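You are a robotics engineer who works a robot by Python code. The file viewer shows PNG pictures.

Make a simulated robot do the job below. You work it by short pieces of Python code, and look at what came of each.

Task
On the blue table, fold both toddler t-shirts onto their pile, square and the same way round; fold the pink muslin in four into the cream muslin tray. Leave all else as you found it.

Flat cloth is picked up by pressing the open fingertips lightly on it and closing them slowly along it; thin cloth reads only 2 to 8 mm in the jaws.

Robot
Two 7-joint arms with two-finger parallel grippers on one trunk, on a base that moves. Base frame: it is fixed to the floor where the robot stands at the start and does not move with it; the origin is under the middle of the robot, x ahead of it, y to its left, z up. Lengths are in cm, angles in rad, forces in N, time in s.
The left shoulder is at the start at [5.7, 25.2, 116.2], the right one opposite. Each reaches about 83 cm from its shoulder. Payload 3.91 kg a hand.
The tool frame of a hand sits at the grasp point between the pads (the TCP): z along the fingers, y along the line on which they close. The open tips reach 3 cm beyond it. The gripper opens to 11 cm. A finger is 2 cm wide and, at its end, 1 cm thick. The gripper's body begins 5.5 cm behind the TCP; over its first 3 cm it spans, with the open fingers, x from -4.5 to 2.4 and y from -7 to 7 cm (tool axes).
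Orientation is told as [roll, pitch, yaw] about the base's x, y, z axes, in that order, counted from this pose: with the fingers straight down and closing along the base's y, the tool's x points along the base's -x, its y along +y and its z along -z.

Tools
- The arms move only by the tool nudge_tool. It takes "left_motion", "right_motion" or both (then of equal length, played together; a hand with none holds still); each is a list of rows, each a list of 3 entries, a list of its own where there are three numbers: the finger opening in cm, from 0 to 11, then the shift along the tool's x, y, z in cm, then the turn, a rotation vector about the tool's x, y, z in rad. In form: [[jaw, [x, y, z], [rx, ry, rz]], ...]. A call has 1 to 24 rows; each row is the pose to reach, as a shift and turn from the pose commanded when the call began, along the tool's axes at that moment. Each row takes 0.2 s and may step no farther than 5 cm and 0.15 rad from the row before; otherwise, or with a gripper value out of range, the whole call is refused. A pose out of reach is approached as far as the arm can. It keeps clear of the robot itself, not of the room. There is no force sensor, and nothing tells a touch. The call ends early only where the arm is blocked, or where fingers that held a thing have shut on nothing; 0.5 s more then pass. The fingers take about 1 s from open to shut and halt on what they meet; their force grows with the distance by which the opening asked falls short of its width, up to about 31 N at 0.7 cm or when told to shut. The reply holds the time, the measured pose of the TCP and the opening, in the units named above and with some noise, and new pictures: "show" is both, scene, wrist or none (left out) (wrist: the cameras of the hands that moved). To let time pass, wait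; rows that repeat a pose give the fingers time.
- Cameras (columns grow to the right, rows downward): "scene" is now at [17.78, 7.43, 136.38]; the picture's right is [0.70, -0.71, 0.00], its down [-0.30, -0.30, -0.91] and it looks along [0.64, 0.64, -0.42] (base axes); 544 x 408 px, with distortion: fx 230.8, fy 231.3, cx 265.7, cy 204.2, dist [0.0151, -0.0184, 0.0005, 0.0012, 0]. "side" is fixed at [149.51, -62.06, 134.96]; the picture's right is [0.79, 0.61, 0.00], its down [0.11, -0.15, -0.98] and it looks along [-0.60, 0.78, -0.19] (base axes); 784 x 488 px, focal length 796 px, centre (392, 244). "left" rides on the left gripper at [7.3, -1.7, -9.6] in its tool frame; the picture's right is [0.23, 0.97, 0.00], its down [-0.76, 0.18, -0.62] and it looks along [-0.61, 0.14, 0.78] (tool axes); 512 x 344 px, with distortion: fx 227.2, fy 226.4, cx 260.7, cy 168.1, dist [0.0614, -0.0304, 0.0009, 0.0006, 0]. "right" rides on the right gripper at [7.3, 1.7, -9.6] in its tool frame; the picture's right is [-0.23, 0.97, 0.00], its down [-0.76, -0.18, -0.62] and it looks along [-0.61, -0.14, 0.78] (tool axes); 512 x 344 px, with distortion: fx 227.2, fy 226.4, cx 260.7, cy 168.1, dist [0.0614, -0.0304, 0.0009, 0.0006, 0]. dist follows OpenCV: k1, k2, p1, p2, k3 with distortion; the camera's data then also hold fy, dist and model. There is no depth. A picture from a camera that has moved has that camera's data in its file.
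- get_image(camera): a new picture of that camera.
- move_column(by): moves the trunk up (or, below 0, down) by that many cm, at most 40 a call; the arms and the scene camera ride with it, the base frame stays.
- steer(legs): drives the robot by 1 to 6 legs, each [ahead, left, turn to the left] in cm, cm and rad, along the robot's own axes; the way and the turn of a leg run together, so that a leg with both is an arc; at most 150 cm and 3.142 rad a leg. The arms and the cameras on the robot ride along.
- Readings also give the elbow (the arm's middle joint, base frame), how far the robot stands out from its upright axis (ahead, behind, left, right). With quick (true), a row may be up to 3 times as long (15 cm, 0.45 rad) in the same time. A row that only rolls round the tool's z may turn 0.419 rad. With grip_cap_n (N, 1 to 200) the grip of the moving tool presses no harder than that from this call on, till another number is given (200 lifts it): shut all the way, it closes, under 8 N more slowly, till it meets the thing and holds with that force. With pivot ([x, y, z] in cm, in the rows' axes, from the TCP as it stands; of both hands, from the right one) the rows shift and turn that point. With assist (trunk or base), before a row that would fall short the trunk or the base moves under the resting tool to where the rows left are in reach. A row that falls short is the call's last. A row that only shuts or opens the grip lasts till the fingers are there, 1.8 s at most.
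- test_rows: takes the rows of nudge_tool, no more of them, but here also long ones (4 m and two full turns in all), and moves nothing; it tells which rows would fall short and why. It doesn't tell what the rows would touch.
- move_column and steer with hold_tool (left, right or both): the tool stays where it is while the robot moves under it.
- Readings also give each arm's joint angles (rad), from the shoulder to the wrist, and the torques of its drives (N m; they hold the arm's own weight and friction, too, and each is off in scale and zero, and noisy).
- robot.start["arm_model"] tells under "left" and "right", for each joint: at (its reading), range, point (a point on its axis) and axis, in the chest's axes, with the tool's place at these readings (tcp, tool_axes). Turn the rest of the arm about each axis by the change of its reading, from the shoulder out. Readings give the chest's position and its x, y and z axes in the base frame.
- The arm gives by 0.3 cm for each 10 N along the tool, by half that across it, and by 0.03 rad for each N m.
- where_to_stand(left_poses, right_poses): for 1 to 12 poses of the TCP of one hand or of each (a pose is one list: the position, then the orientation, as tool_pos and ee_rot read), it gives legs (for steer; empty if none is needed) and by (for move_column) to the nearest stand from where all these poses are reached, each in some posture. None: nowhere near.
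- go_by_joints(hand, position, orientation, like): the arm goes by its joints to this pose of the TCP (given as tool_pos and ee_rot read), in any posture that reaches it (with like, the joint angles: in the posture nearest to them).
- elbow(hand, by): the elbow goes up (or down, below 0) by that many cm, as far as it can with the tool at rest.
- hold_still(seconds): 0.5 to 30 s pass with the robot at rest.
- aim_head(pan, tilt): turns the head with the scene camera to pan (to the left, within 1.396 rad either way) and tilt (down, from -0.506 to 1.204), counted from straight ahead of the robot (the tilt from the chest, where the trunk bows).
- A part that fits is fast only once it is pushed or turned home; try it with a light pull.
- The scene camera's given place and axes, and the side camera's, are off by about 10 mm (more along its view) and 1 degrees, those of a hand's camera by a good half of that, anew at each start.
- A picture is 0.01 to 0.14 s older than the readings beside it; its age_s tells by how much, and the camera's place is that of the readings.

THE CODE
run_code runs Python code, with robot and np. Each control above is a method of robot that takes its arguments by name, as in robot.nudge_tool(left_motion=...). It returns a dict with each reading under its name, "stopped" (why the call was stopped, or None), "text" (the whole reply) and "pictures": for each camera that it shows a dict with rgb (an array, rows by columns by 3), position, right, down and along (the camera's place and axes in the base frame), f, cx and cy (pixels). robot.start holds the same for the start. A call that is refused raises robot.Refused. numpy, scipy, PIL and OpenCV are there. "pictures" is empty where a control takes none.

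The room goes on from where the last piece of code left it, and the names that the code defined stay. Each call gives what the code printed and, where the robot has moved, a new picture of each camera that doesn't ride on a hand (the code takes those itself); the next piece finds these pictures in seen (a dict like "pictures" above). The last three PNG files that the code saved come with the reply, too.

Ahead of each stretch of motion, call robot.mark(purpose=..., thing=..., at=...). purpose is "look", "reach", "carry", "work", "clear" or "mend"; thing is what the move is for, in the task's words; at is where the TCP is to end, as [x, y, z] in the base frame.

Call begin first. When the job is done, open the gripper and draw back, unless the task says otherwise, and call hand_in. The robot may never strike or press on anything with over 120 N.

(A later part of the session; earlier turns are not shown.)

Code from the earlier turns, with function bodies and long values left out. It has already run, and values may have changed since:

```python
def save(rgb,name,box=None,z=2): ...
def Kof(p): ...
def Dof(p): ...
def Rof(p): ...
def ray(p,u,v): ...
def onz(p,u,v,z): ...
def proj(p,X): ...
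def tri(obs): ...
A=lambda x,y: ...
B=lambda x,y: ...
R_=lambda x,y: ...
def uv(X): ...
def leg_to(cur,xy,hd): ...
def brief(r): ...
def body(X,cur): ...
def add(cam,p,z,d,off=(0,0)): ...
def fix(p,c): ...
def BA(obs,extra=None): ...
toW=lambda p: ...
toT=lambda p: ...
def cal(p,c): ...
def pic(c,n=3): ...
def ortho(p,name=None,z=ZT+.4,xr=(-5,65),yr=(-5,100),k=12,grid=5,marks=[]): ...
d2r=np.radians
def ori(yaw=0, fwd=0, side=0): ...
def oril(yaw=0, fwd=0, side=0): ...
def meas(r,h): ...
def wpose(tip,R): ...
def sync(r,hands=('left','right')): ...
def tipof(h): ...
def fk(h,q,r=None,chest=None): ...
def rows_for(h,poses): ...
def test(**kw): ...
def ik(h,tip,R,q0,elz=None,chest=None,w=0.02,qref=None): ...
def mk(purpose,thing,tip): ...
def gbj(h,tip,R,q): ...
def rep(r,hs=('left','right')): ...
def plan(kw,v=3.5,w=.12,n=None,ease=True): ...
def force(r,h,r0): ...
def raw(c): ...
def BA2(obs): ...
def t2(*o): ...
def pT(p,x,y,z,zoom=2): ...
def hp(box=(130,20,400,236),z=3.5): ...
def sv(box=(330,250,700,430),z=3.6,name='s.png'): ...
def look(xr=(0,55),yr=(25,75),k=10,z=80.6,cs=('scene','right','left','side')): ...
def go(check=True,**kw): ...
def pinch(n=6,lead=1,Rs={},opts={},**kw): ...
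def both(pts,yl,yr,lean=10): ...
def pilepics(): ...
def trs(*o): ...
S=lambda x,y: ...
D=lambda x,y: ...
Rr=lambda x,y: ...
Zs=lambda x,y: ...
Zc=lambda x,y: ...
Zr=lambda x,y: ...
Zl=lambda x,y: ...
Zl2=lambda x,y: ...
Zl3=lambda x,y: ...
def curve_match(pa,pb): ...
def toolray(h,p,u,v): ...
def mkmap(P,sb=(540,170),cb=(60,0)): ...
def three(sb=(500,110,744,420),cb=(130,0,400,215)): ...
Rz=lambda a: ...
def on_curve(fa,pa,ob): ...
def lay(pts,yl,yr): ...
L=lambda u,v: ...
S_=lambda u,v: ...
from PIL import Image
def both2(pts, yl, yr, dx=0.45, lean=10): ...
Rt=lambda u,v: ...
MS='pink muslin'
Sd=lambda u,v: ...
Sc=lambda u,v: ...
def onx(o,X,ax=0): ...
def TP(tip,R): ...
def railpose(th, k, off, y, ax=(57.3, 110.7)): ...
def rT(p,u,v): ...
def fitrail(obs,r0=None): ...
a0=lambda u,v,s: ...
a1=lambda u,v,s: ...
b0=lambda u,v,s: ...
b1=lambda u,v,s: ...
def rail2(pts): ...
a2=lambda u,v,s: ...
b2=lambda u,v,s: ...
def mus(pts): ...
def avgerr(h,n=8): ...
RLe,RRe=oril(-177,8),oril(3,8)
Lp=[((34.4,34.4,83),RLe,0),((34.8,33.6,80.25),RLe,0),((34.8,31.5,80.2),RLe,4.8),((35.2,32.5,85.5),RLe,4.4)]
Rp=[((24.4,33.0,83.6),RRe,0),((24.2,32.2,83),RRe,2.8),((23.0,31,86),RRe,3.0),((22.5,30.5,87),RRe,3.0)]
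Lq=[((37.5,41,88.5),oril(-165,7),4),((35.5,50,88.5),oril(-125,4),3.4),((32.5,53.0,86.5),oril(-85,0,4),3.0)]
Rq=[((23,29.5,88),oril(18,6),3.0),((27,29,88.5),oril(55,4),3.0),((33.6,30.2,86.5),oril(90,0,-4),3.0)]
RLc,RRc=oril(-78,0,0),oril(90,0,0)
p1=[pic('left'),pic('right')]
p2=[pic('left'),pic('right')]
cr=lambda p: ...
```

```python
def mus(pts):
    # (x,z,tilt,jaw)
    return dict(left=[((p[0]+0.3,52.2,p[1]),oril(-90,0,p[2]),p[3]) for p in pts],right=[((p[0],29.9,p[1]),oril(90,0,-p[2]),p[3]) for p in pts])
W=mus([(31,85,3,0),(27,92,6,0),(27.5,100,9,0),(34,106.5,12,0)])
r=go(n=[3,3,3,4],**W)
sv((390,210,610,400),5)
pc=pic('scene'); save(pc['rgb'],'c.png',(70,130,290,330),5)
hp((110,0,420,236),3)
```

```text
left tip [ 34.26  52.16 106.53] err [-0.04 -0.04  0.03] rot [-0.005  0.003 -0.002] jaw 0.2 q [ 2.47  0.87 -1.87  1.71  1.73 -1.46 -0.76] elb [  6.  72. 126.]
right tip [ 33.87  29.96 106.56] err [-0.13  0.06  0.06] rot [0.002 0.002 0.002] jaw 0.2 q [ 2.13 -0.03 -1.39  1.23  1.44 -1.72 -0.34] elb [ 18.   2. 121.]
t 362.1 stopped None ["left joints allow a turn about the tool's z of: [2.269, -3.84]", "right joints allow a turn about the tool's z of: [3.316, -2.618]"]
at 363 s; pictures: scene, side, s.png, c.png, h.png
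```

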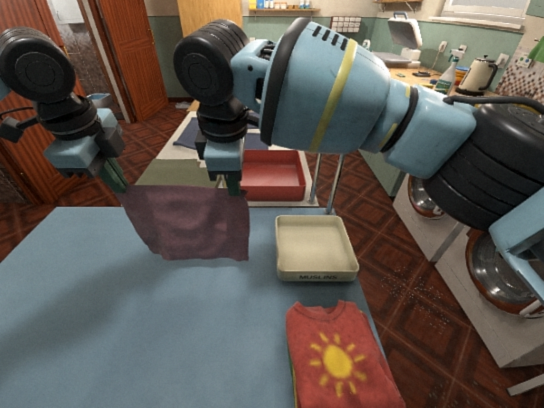

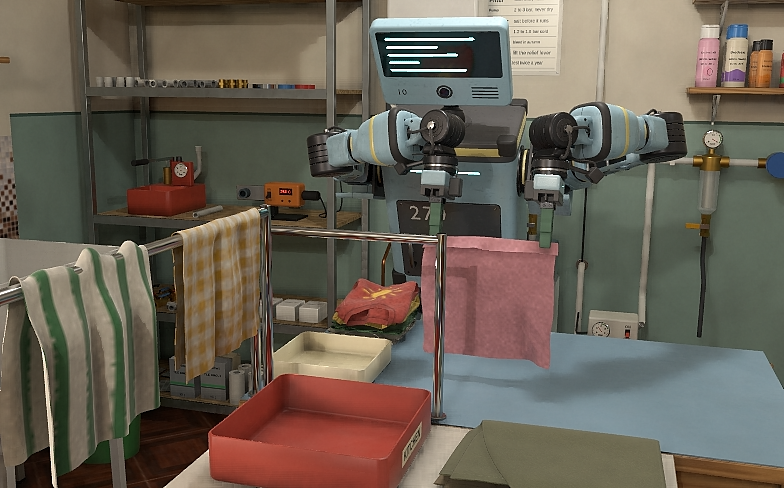

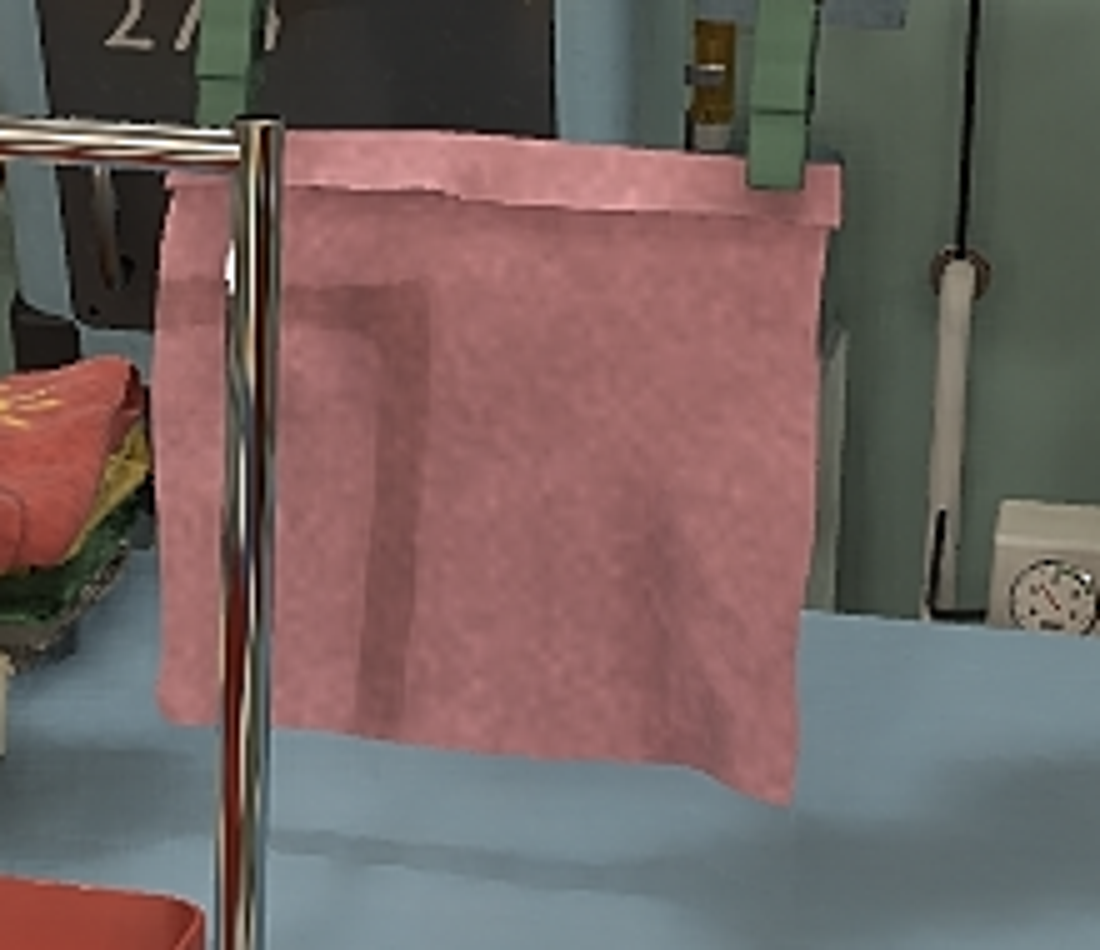

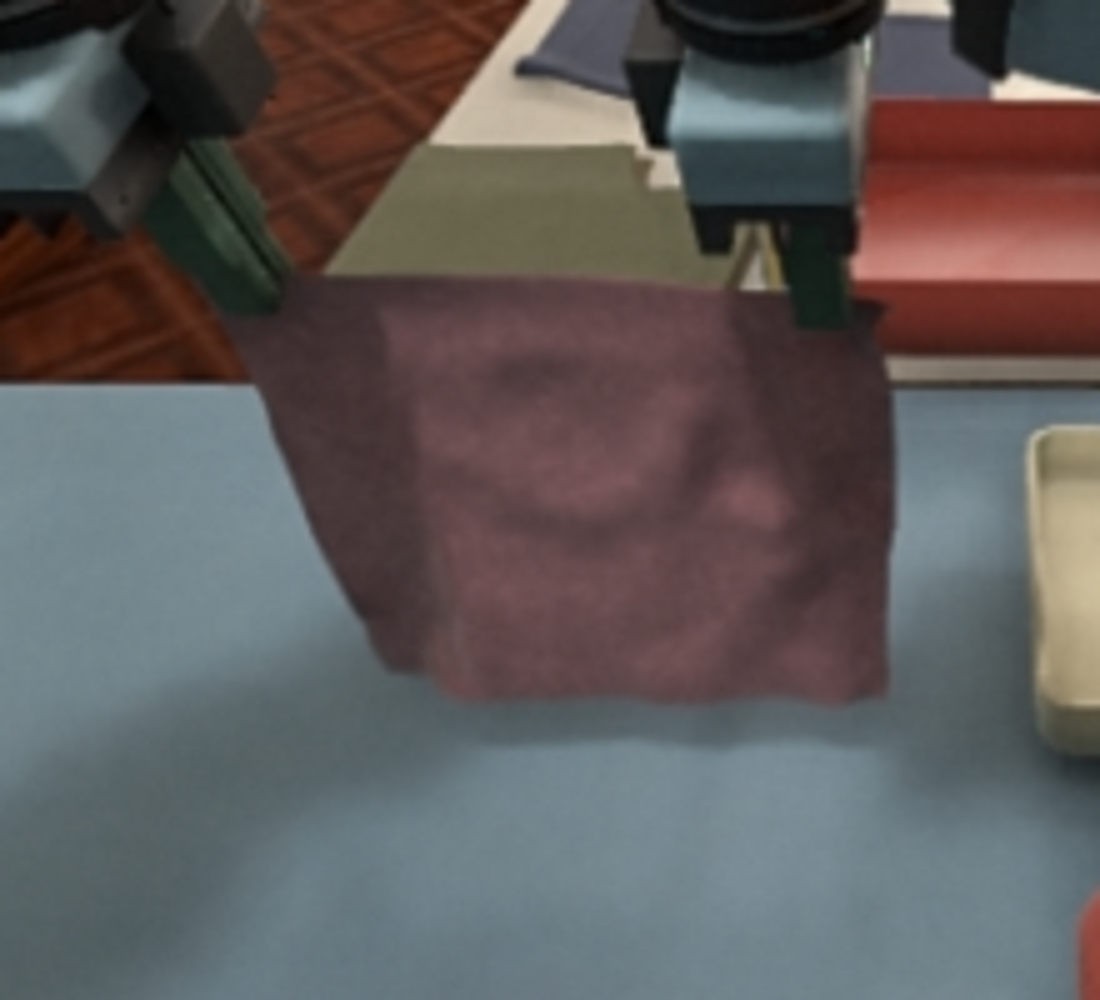

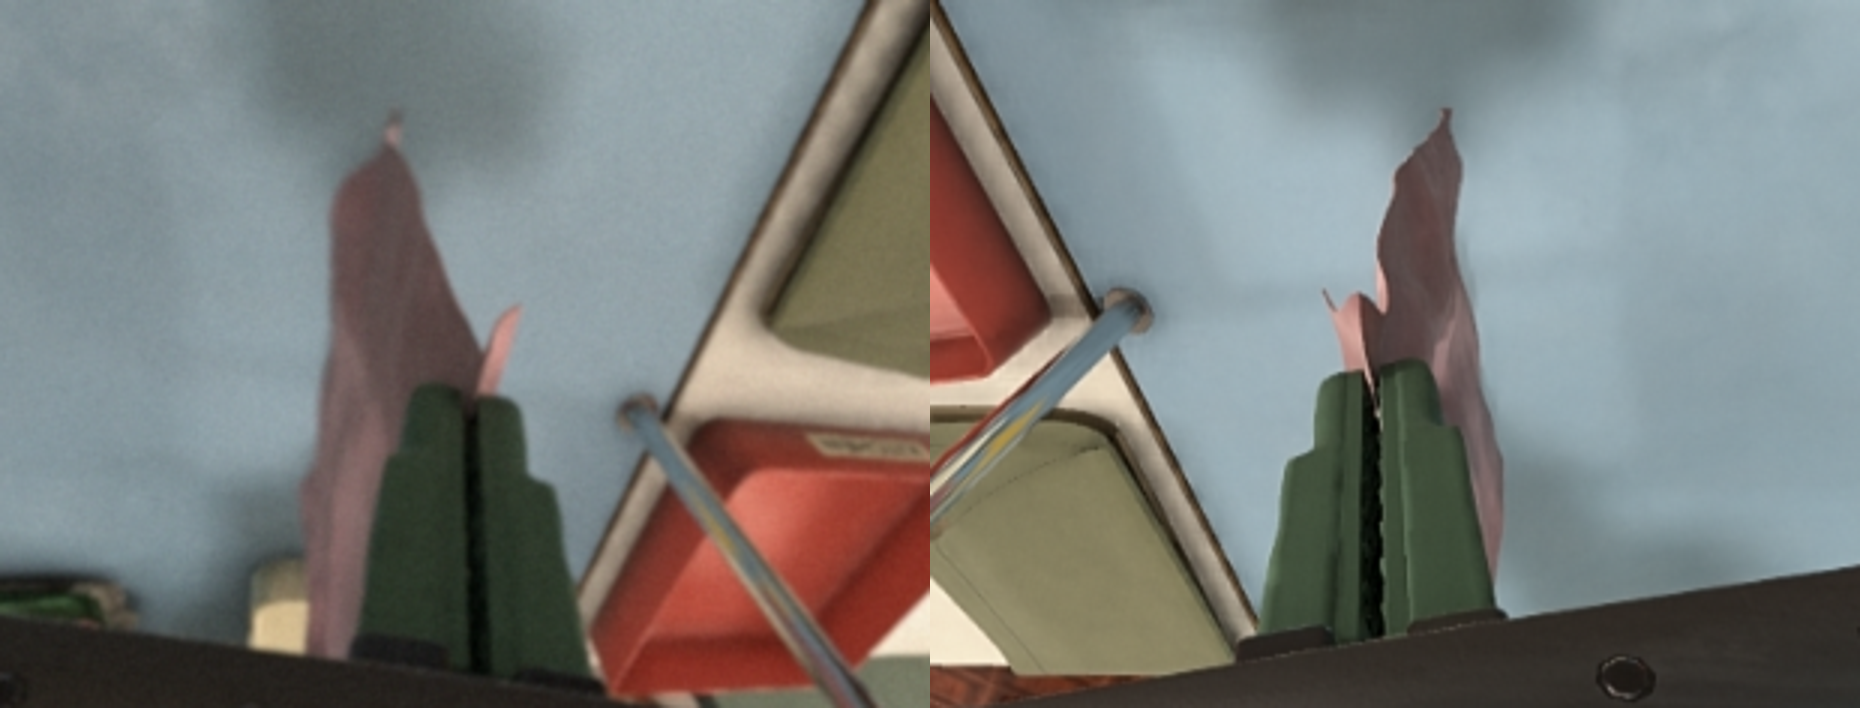

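```python
print(tipof('left'),tipof('right'))
p=pic('scene',1); save(p['rgb'],'a.png',None,2)
p2=pic('side',1); save(p2['rgb'],'b.png',None,1.5)
```

```text
[ 34.3  52.2 106.5] [ 34.   29.9 106.5]
at 366 s; pictures: a.png, b.png
```

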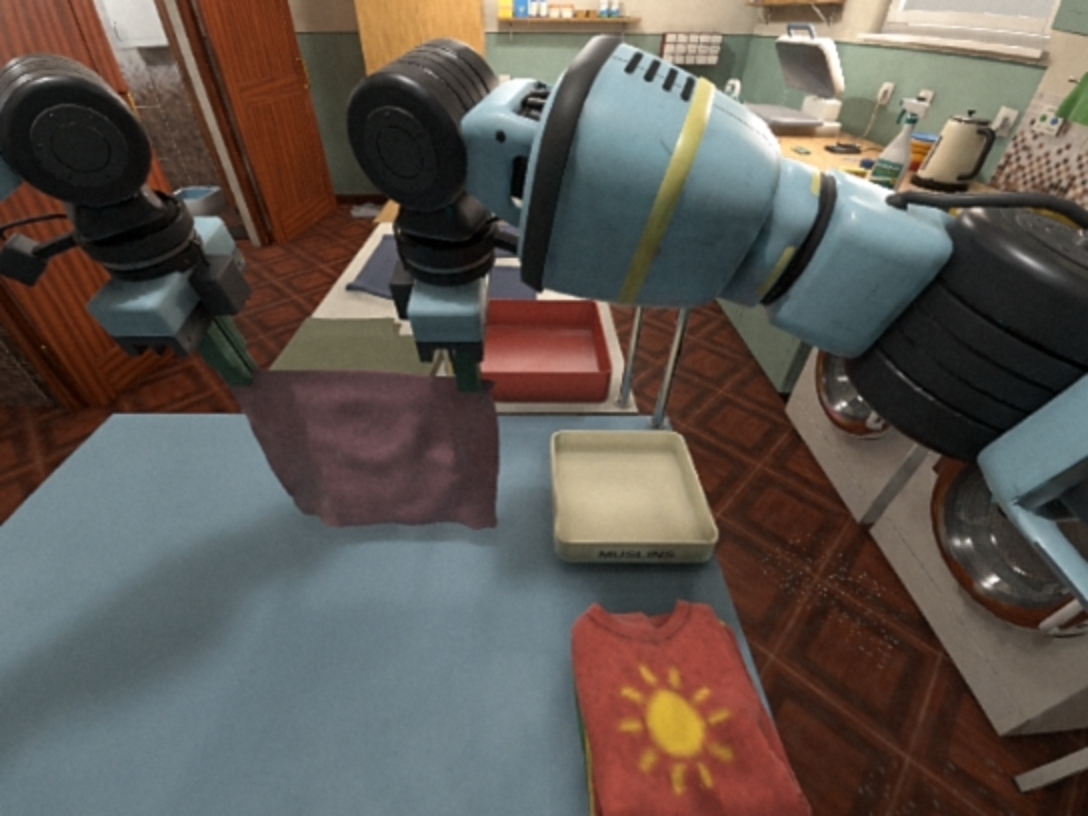

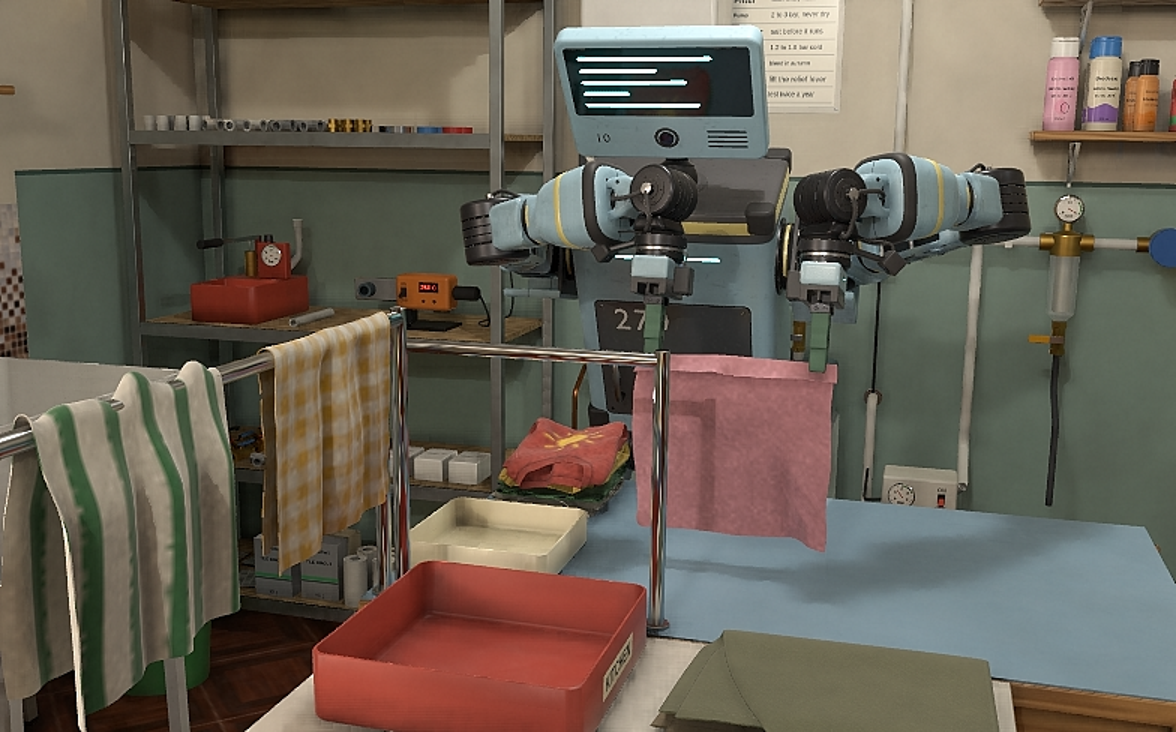

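```python
mk('work',MS,(30.3,52.2,81.8))
pts=[(35.6,104.4,12,0),(34.8,102.2,12,0),(31,99,12,0),(26.5,95,10,0),(22.5,91,8,0),(22.3,88,7,0),(24.8,85,5,0),(28,82.9,2,0),(30,81.9,0,0)]
r=go(**mus(pts),n=[2,2,3,3,3,2,2,2,2],ease=False)
P=look((15,45),(22,60),16,80.5)
sv((400,290,590,400),5)
```

```text
left tip [30.32 52.14 81.91] err [ 0.02 -0.06  0.01] rot [ 0.     0.    -0.001] jaw 0.2 q [ 2.07  0.82 -2.05  1.68  1.58 -1.14 -0.72] elb [ 10.  71. 117.]
right tip [29.96 29.91 81.86] err [-0.04  0.01 -0.04] rot [0.004 0.    0.002] jaw 0.2 q [ 1.76 -0.02 -1.62  1.19  1.36 -1.44 -0.34] elb [ 17.   2. 108.]
t 370.9 stopped None ["left joints allow a turn about the tool's z of: [2.269, -3.665]", "right joints allow a turn about the tool's z of: [3.665, -2.618]"]
at 371 s; pictures: scene, side, t.png, s.png
```

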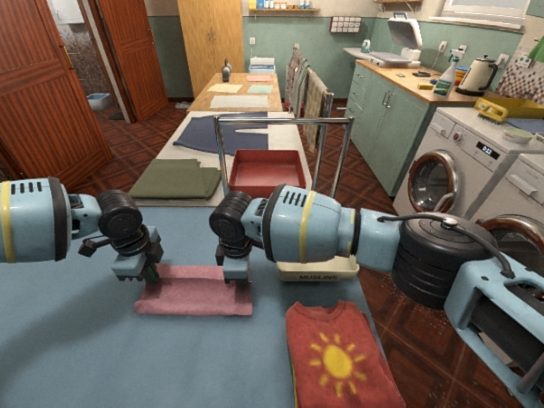

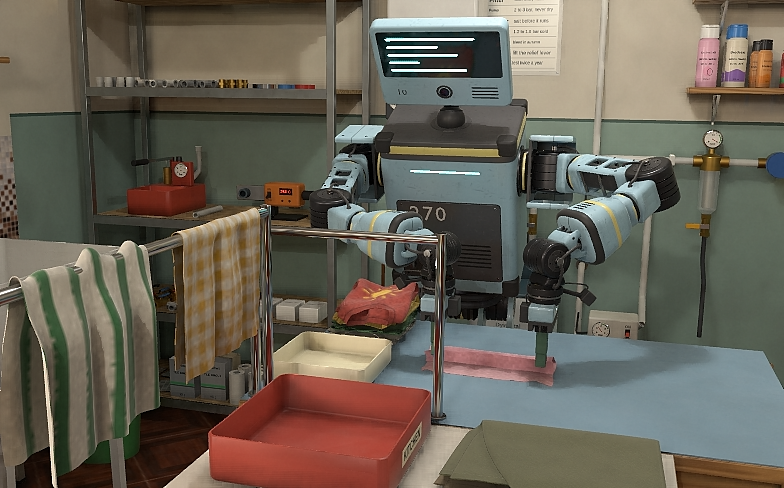

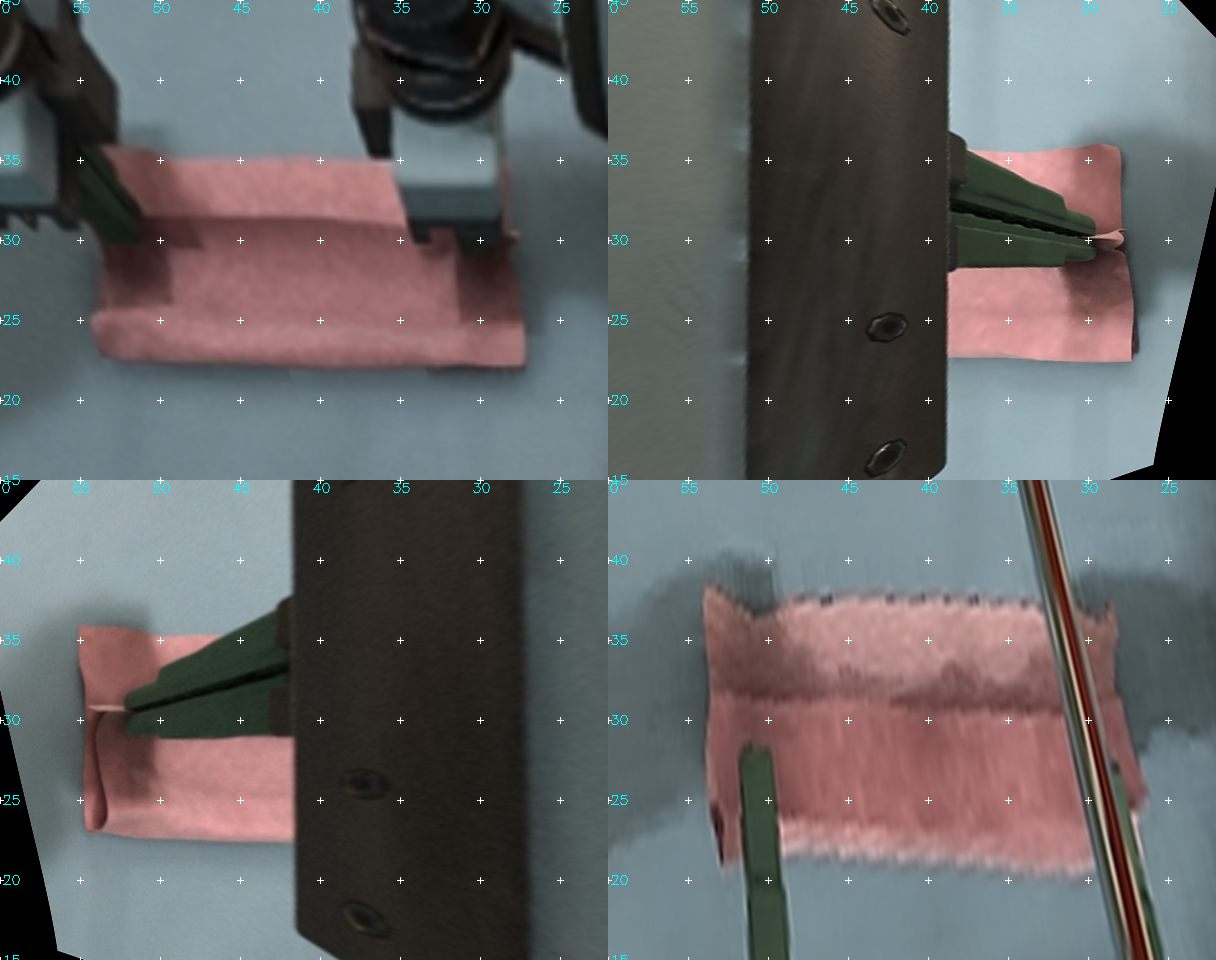

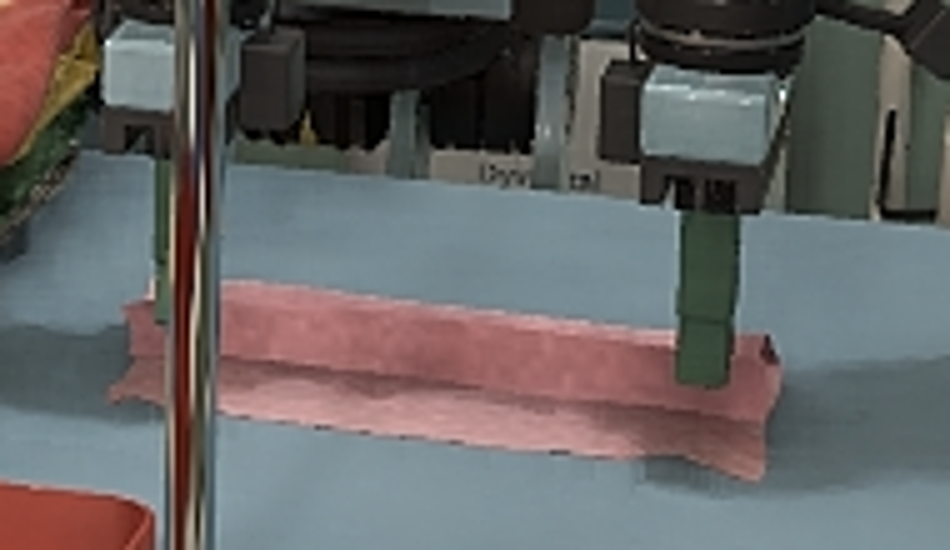

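```python
a,b=hp((130,20,400,236),3.5)
for h in ('left','right'): print(h,toT(P[h]['position']).round(1))
```

```text
left [28.4 59.9 94.7]
right [28.5 22.6 94.7]
at 371 s; pictures: h.png
```

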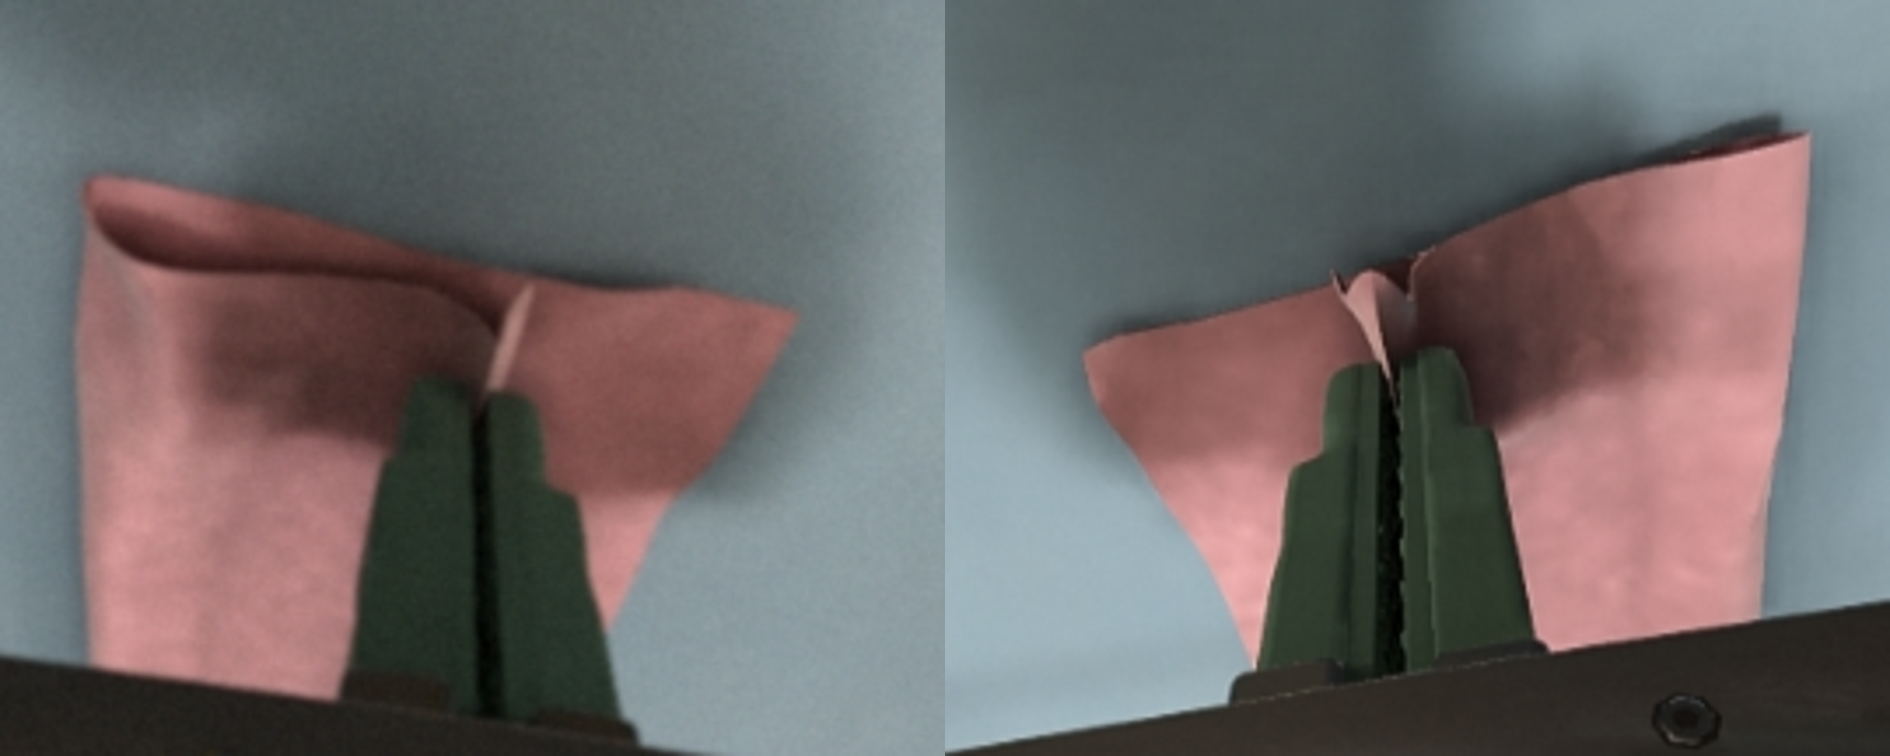

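```python
mk('work',MS,(32.7,52.2,82.2))
pts=[(31.4,81.8,18,0),(32.0,81.9,18,1.5),(32.9,82.2,18,3.4)]
r=go(**mus(pts),n=[3,2,3],ease=False)
P=look((15,45),(22,60),16,80.4)
sv((400,290,590,400),5)
a,b=hp((130,20,400,236),3.5)
```

```text
left tip [33.22 52.19 82.15] err [ 0.02 -0.01 -0.05] rot [ 0.002 -0.002  0.002] jaw 3.42 q [ 2.08  0.89 -2.09  1.84  1.18 -0.96 -0.46] elb [  8.  73. 117.]
right tip [32.88 29.92 82.2 ] err [-0.02  0.02  0.  ] rot [ 0.003 -0.004  0.004] jaw 3.42 q [ 1.79  0.01 -1.7   1.36  1.08 -1.34 -0.13] elb [ 17.   1. 109.]
t 372.9 stopped None ["left joints allow a turn about the tool's z of: [2.618, -3.665]", "right joints allow a turn about the tool's z of: [3.84, -2.967]"]
at 373 s; pictures: scene, side, t.png, s.png, h.png
```

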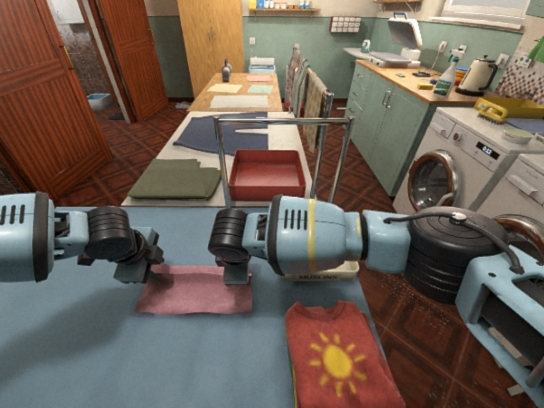

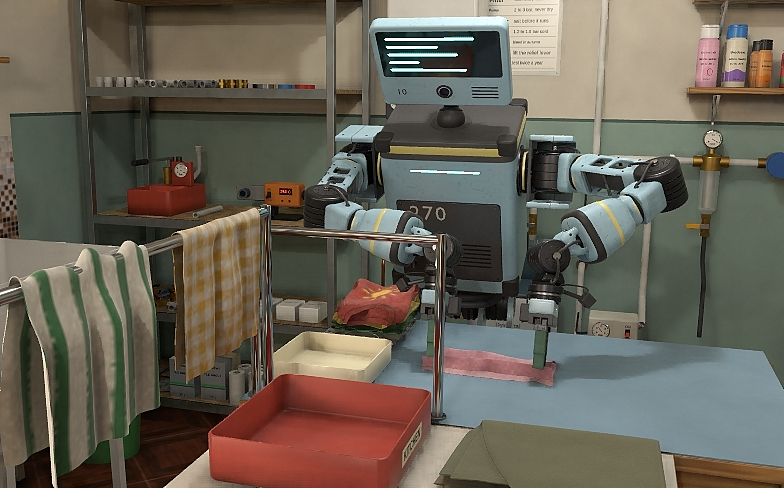

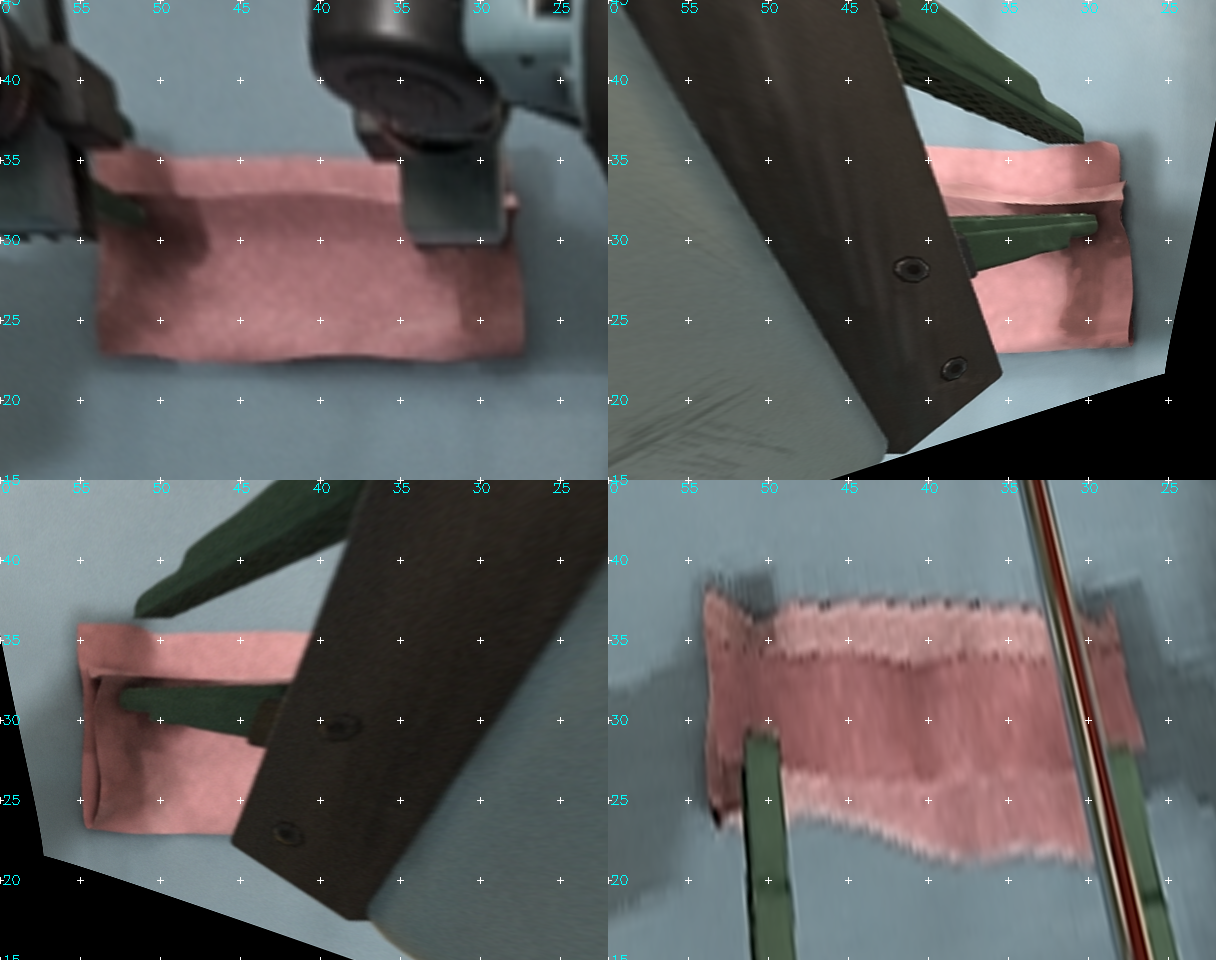

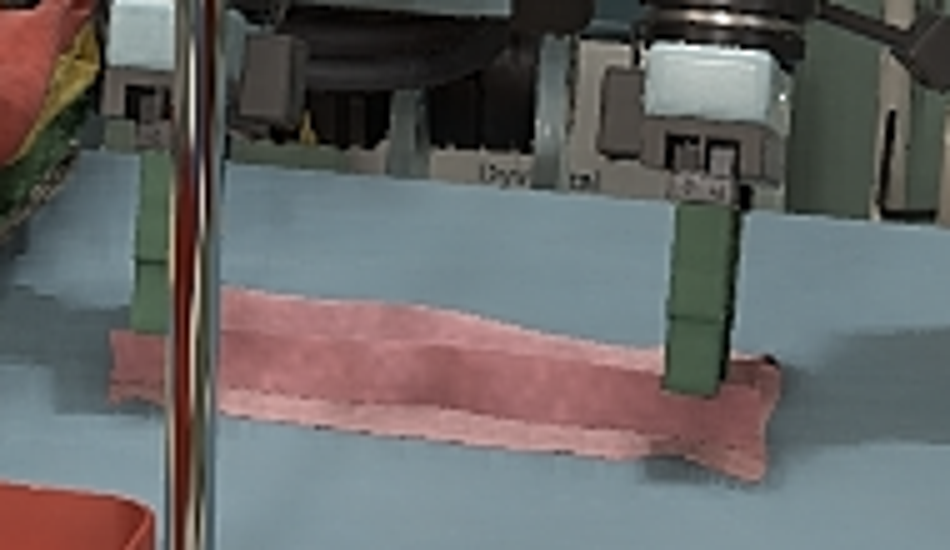

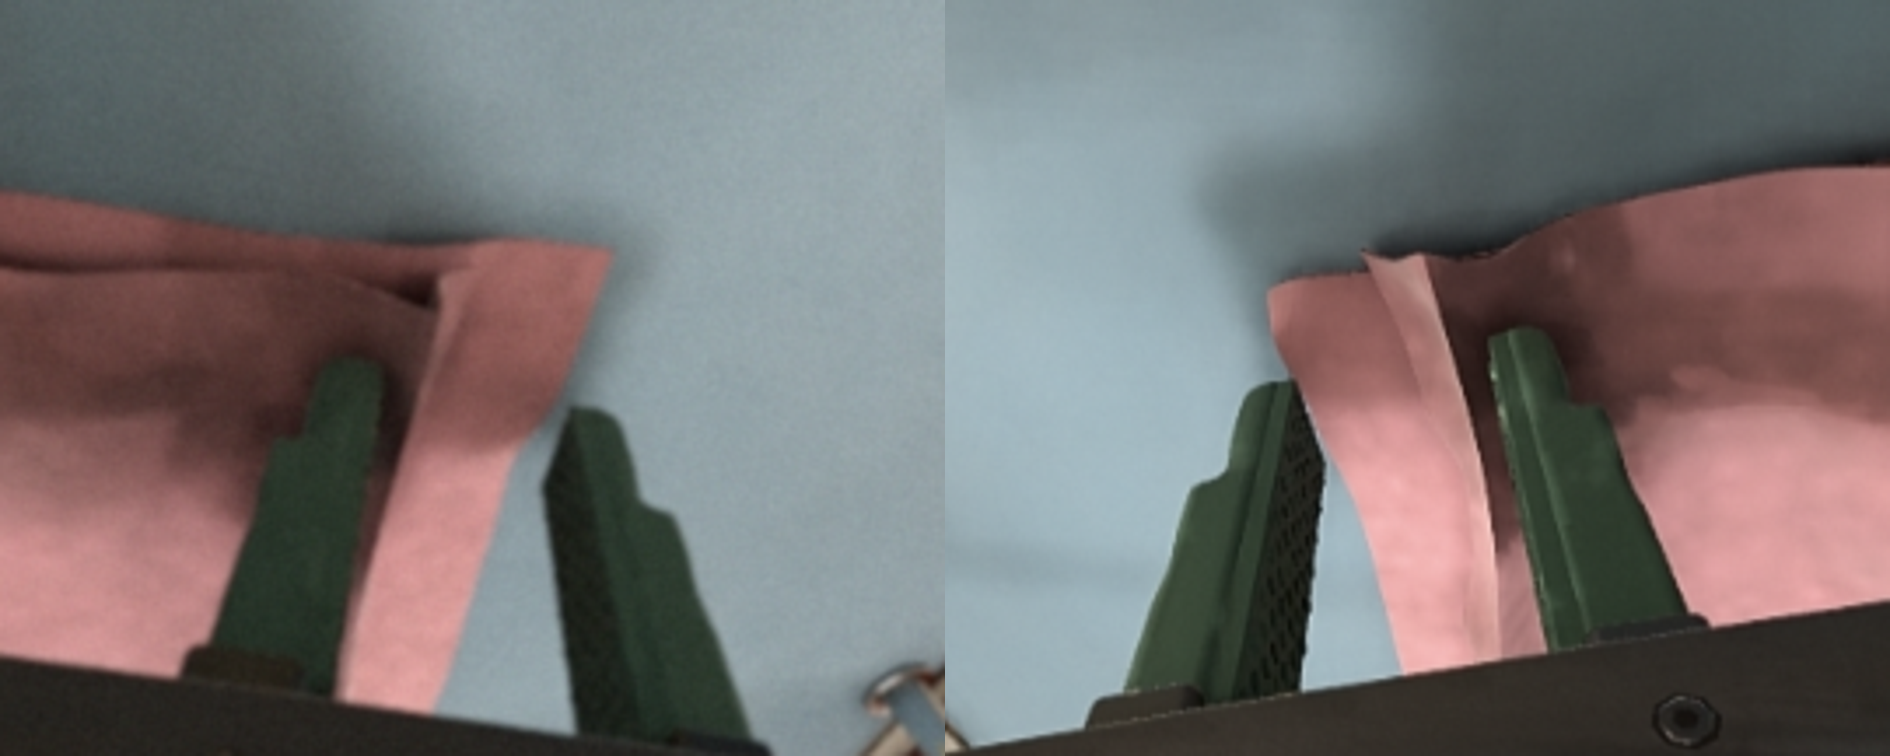

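```python
def nfp(pts,tilt=18,jaw=3.4):
    o=(jaw/2+.5)*np.array([np.cos(d2r(tilt)),np.sin(d2r(tilt))])
    return dict(left=[((x+o[0]+.3,52.2-dy,z+o[1]),oril(-90,0,tilt),jaw) for x,z,dy in pts],right=[((x+o[0],29.9+dy,z+o[1]),oril(90,0,-tilt),jaw) for x,z,dy in pts])
mk('work',MS,(35.2,47.7,81.3))
r=go(**nfp([(30.9,82.9,1.5),(31.6,82.8,4.5),(32.3,81.6,4.5),(32.8,80.62,4.5)]),n=[2,2,2,3],ease=False)
P=look((15,45),(22,60),16,80.4)
sv((400,290,590,400),5)
a,b=hp((130,20,400,236),3.5)
```

```text
left tip [35.2  47.7  81.37] err [0.01 0.   0.07] rot [ 0.002 -0.004  0.002] jaw 3.42 q [ 2.05  0.74 -2.07  1.75  1.19 -0.97 -0.39] elb [ 11.  69. 116.]
right tip [34.87 34.41 81.31] err [-0.03  0.01  0.01] rot [ 0.    -0.002  0.004] jaw 3.42 q [ 1.77 -0.16 -1.7   1.08  1.1  -1.3  -0.23] elb [ 16.   7. 108.]
t 375.3 stopped None ["left joints allow a turn about the tool's z of: [2.618, -3.665]", "right joints allow a turn about the tool's z of: [3.491, -2.793]"]
at 375 s; pictures: scene, side, t.png, s.png, h.png
```

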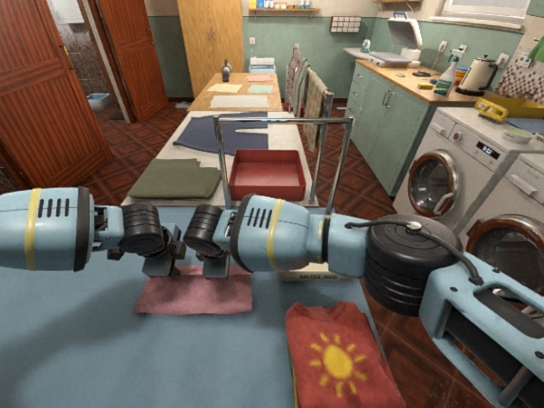

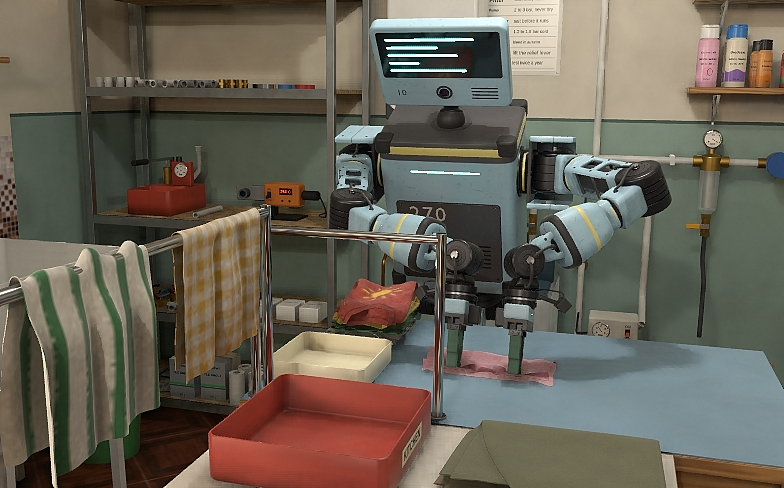

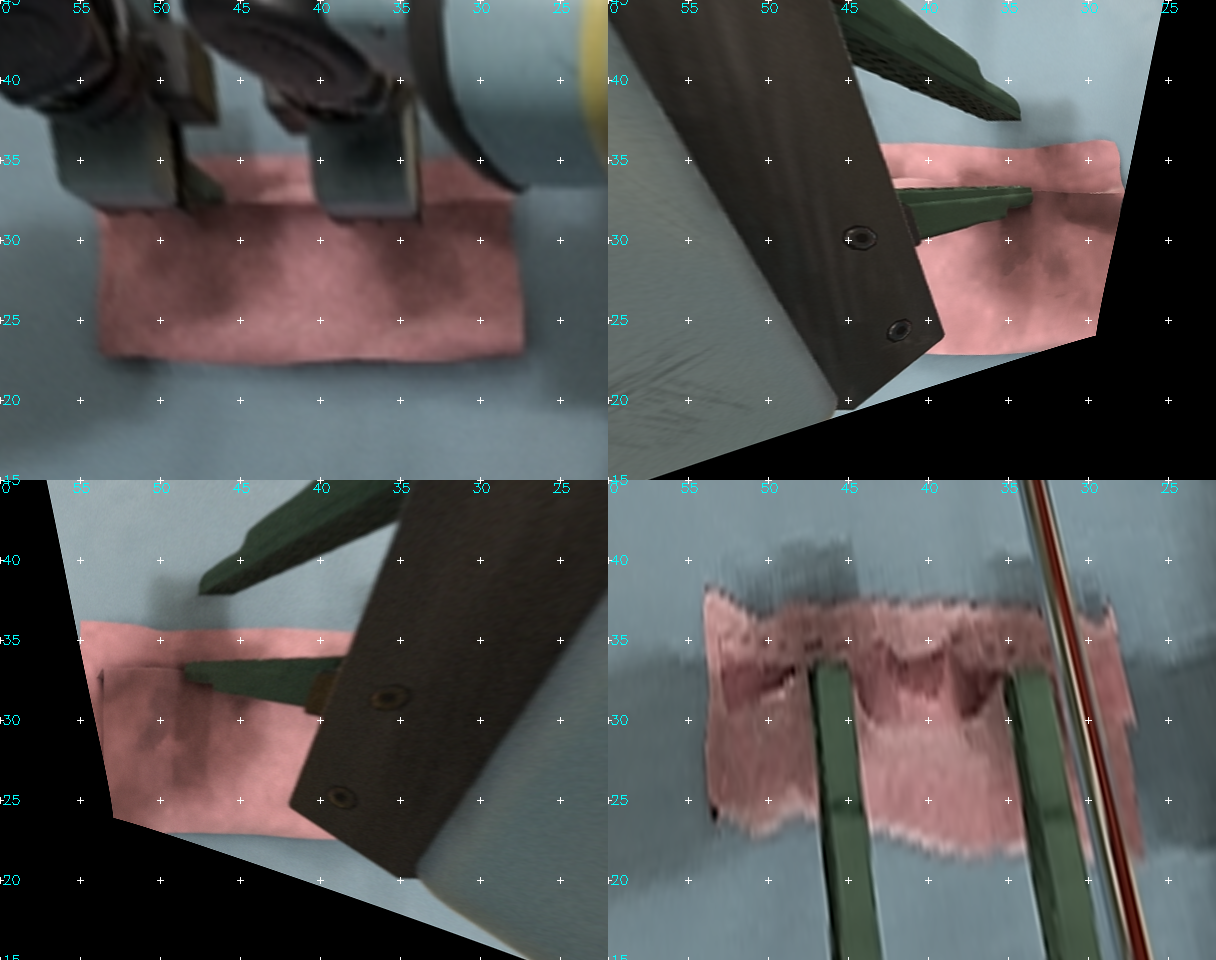

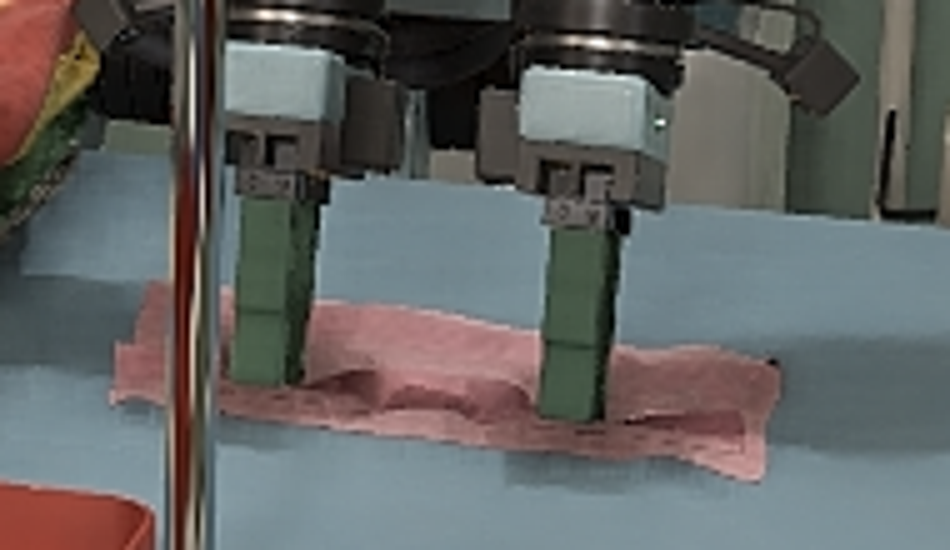

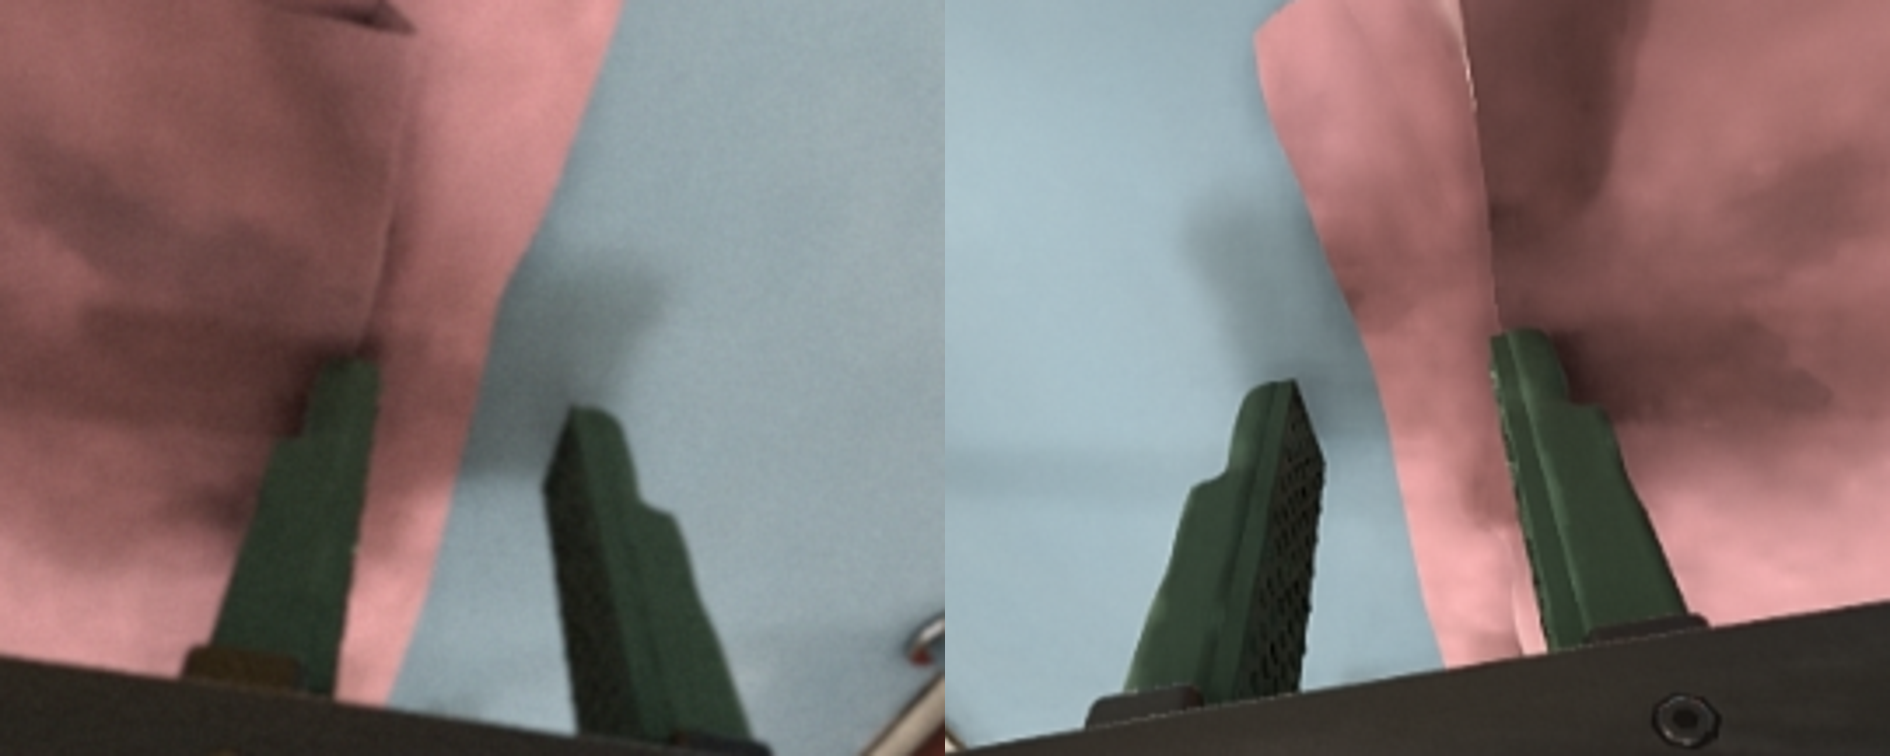

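```python
def pair(pts,off=(0.3,0.7)):
    # (cx,cy,z,ang,spacing,tilt,lean,jaw)
    L=[];R=[]
    for cx,cy,z,an,sp,ti,le,j in pts:
        d=np.array([-np.sin(d2r(an)),np.cos(d2r(an))])*sp/2
        L.append(((cx+d[0]+off[0],cy+d[1]+off[1],z),oril(-90+an,le,ti),j));R.append(((cx-d[0],cy-d[1],z),oril(90+an,le,-ti),j))
    return dict(left=L,right=R)
pts=[(34.9,40.7,83.3,0,12.6,17,0,3.4),(33.5,40.8,85.2,-30,12,11,3,4.6),(31.5,40.9,85.5,-62,11,5,6,5.8),(29.8,40.95,84.2,-90,9.6,0,8,7)]
go(**pair(pts),n=[2,3,3,3],dry=True)
```

```text
16 rows: every row is in reach
at 375 s; pictures: scene, side
```

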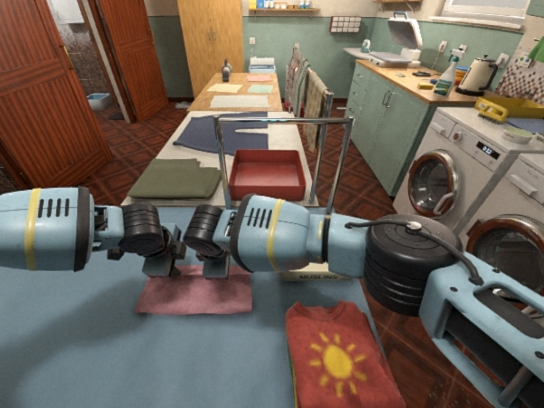

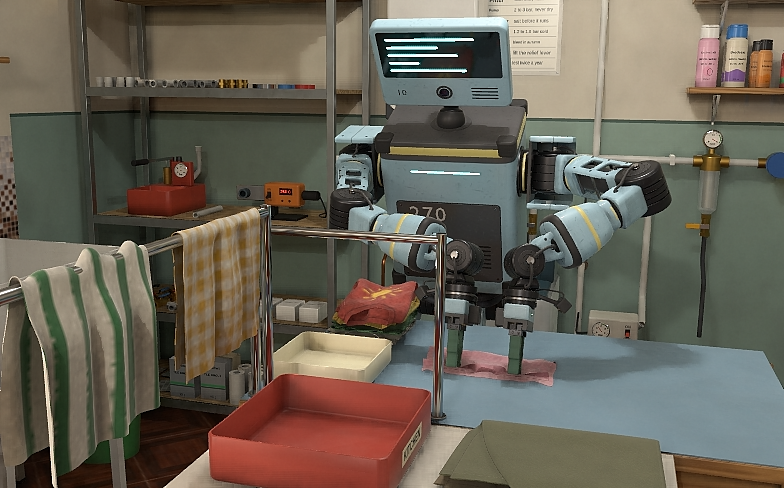

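```python
pts=[(34.9,40.7,83.3,0,12.6,17,0,3.4),(33.5,40.8,85.2,-30,12,11,3,4.4),(31.5,40.9,85.5,-62,11,5,6,5.4),(29.8,40.95,84.2,-90,9.6,0,8,6.2)]
mk('reach',MS,(34.9,41.6,84.2))
r=go(**pair(pts),n=[2,4,4,5],ease=True)
P=look((15,45),(22,60),16,80.3)
sv((400,290,590,400),5)
a,b=hp((0,0,512,260),1.9)
```

```text
left tip [34.95 41.65 84.21] err [0.05 0.   0.01] rot [ 0.002 -0.004 -0.002] jaw 6.22 q [ 2.01  0.46 -1.92  1.31  1.78 -1.34 -2.34] elb [ 16.  61. 116.]
right tip [24.95 40.9  84.14] err [-0.05 -0.05 -0.06] rot [-0.    -0.    -0.003] jaw 6.22 q [ 1.67 -0.3  -1.5   1.12  1.08 -1.57  1.41] elb [ 14.  11. 106.]
t 378.9 stopped None ["left joints allow a turn about the tool's z of: [0.524, -5.585]", "right joints allow a turn about the tool's z of: [1.047, -1.745]"]
at 379 s; pictures: scene, side, t.png, s.png, h.png
```

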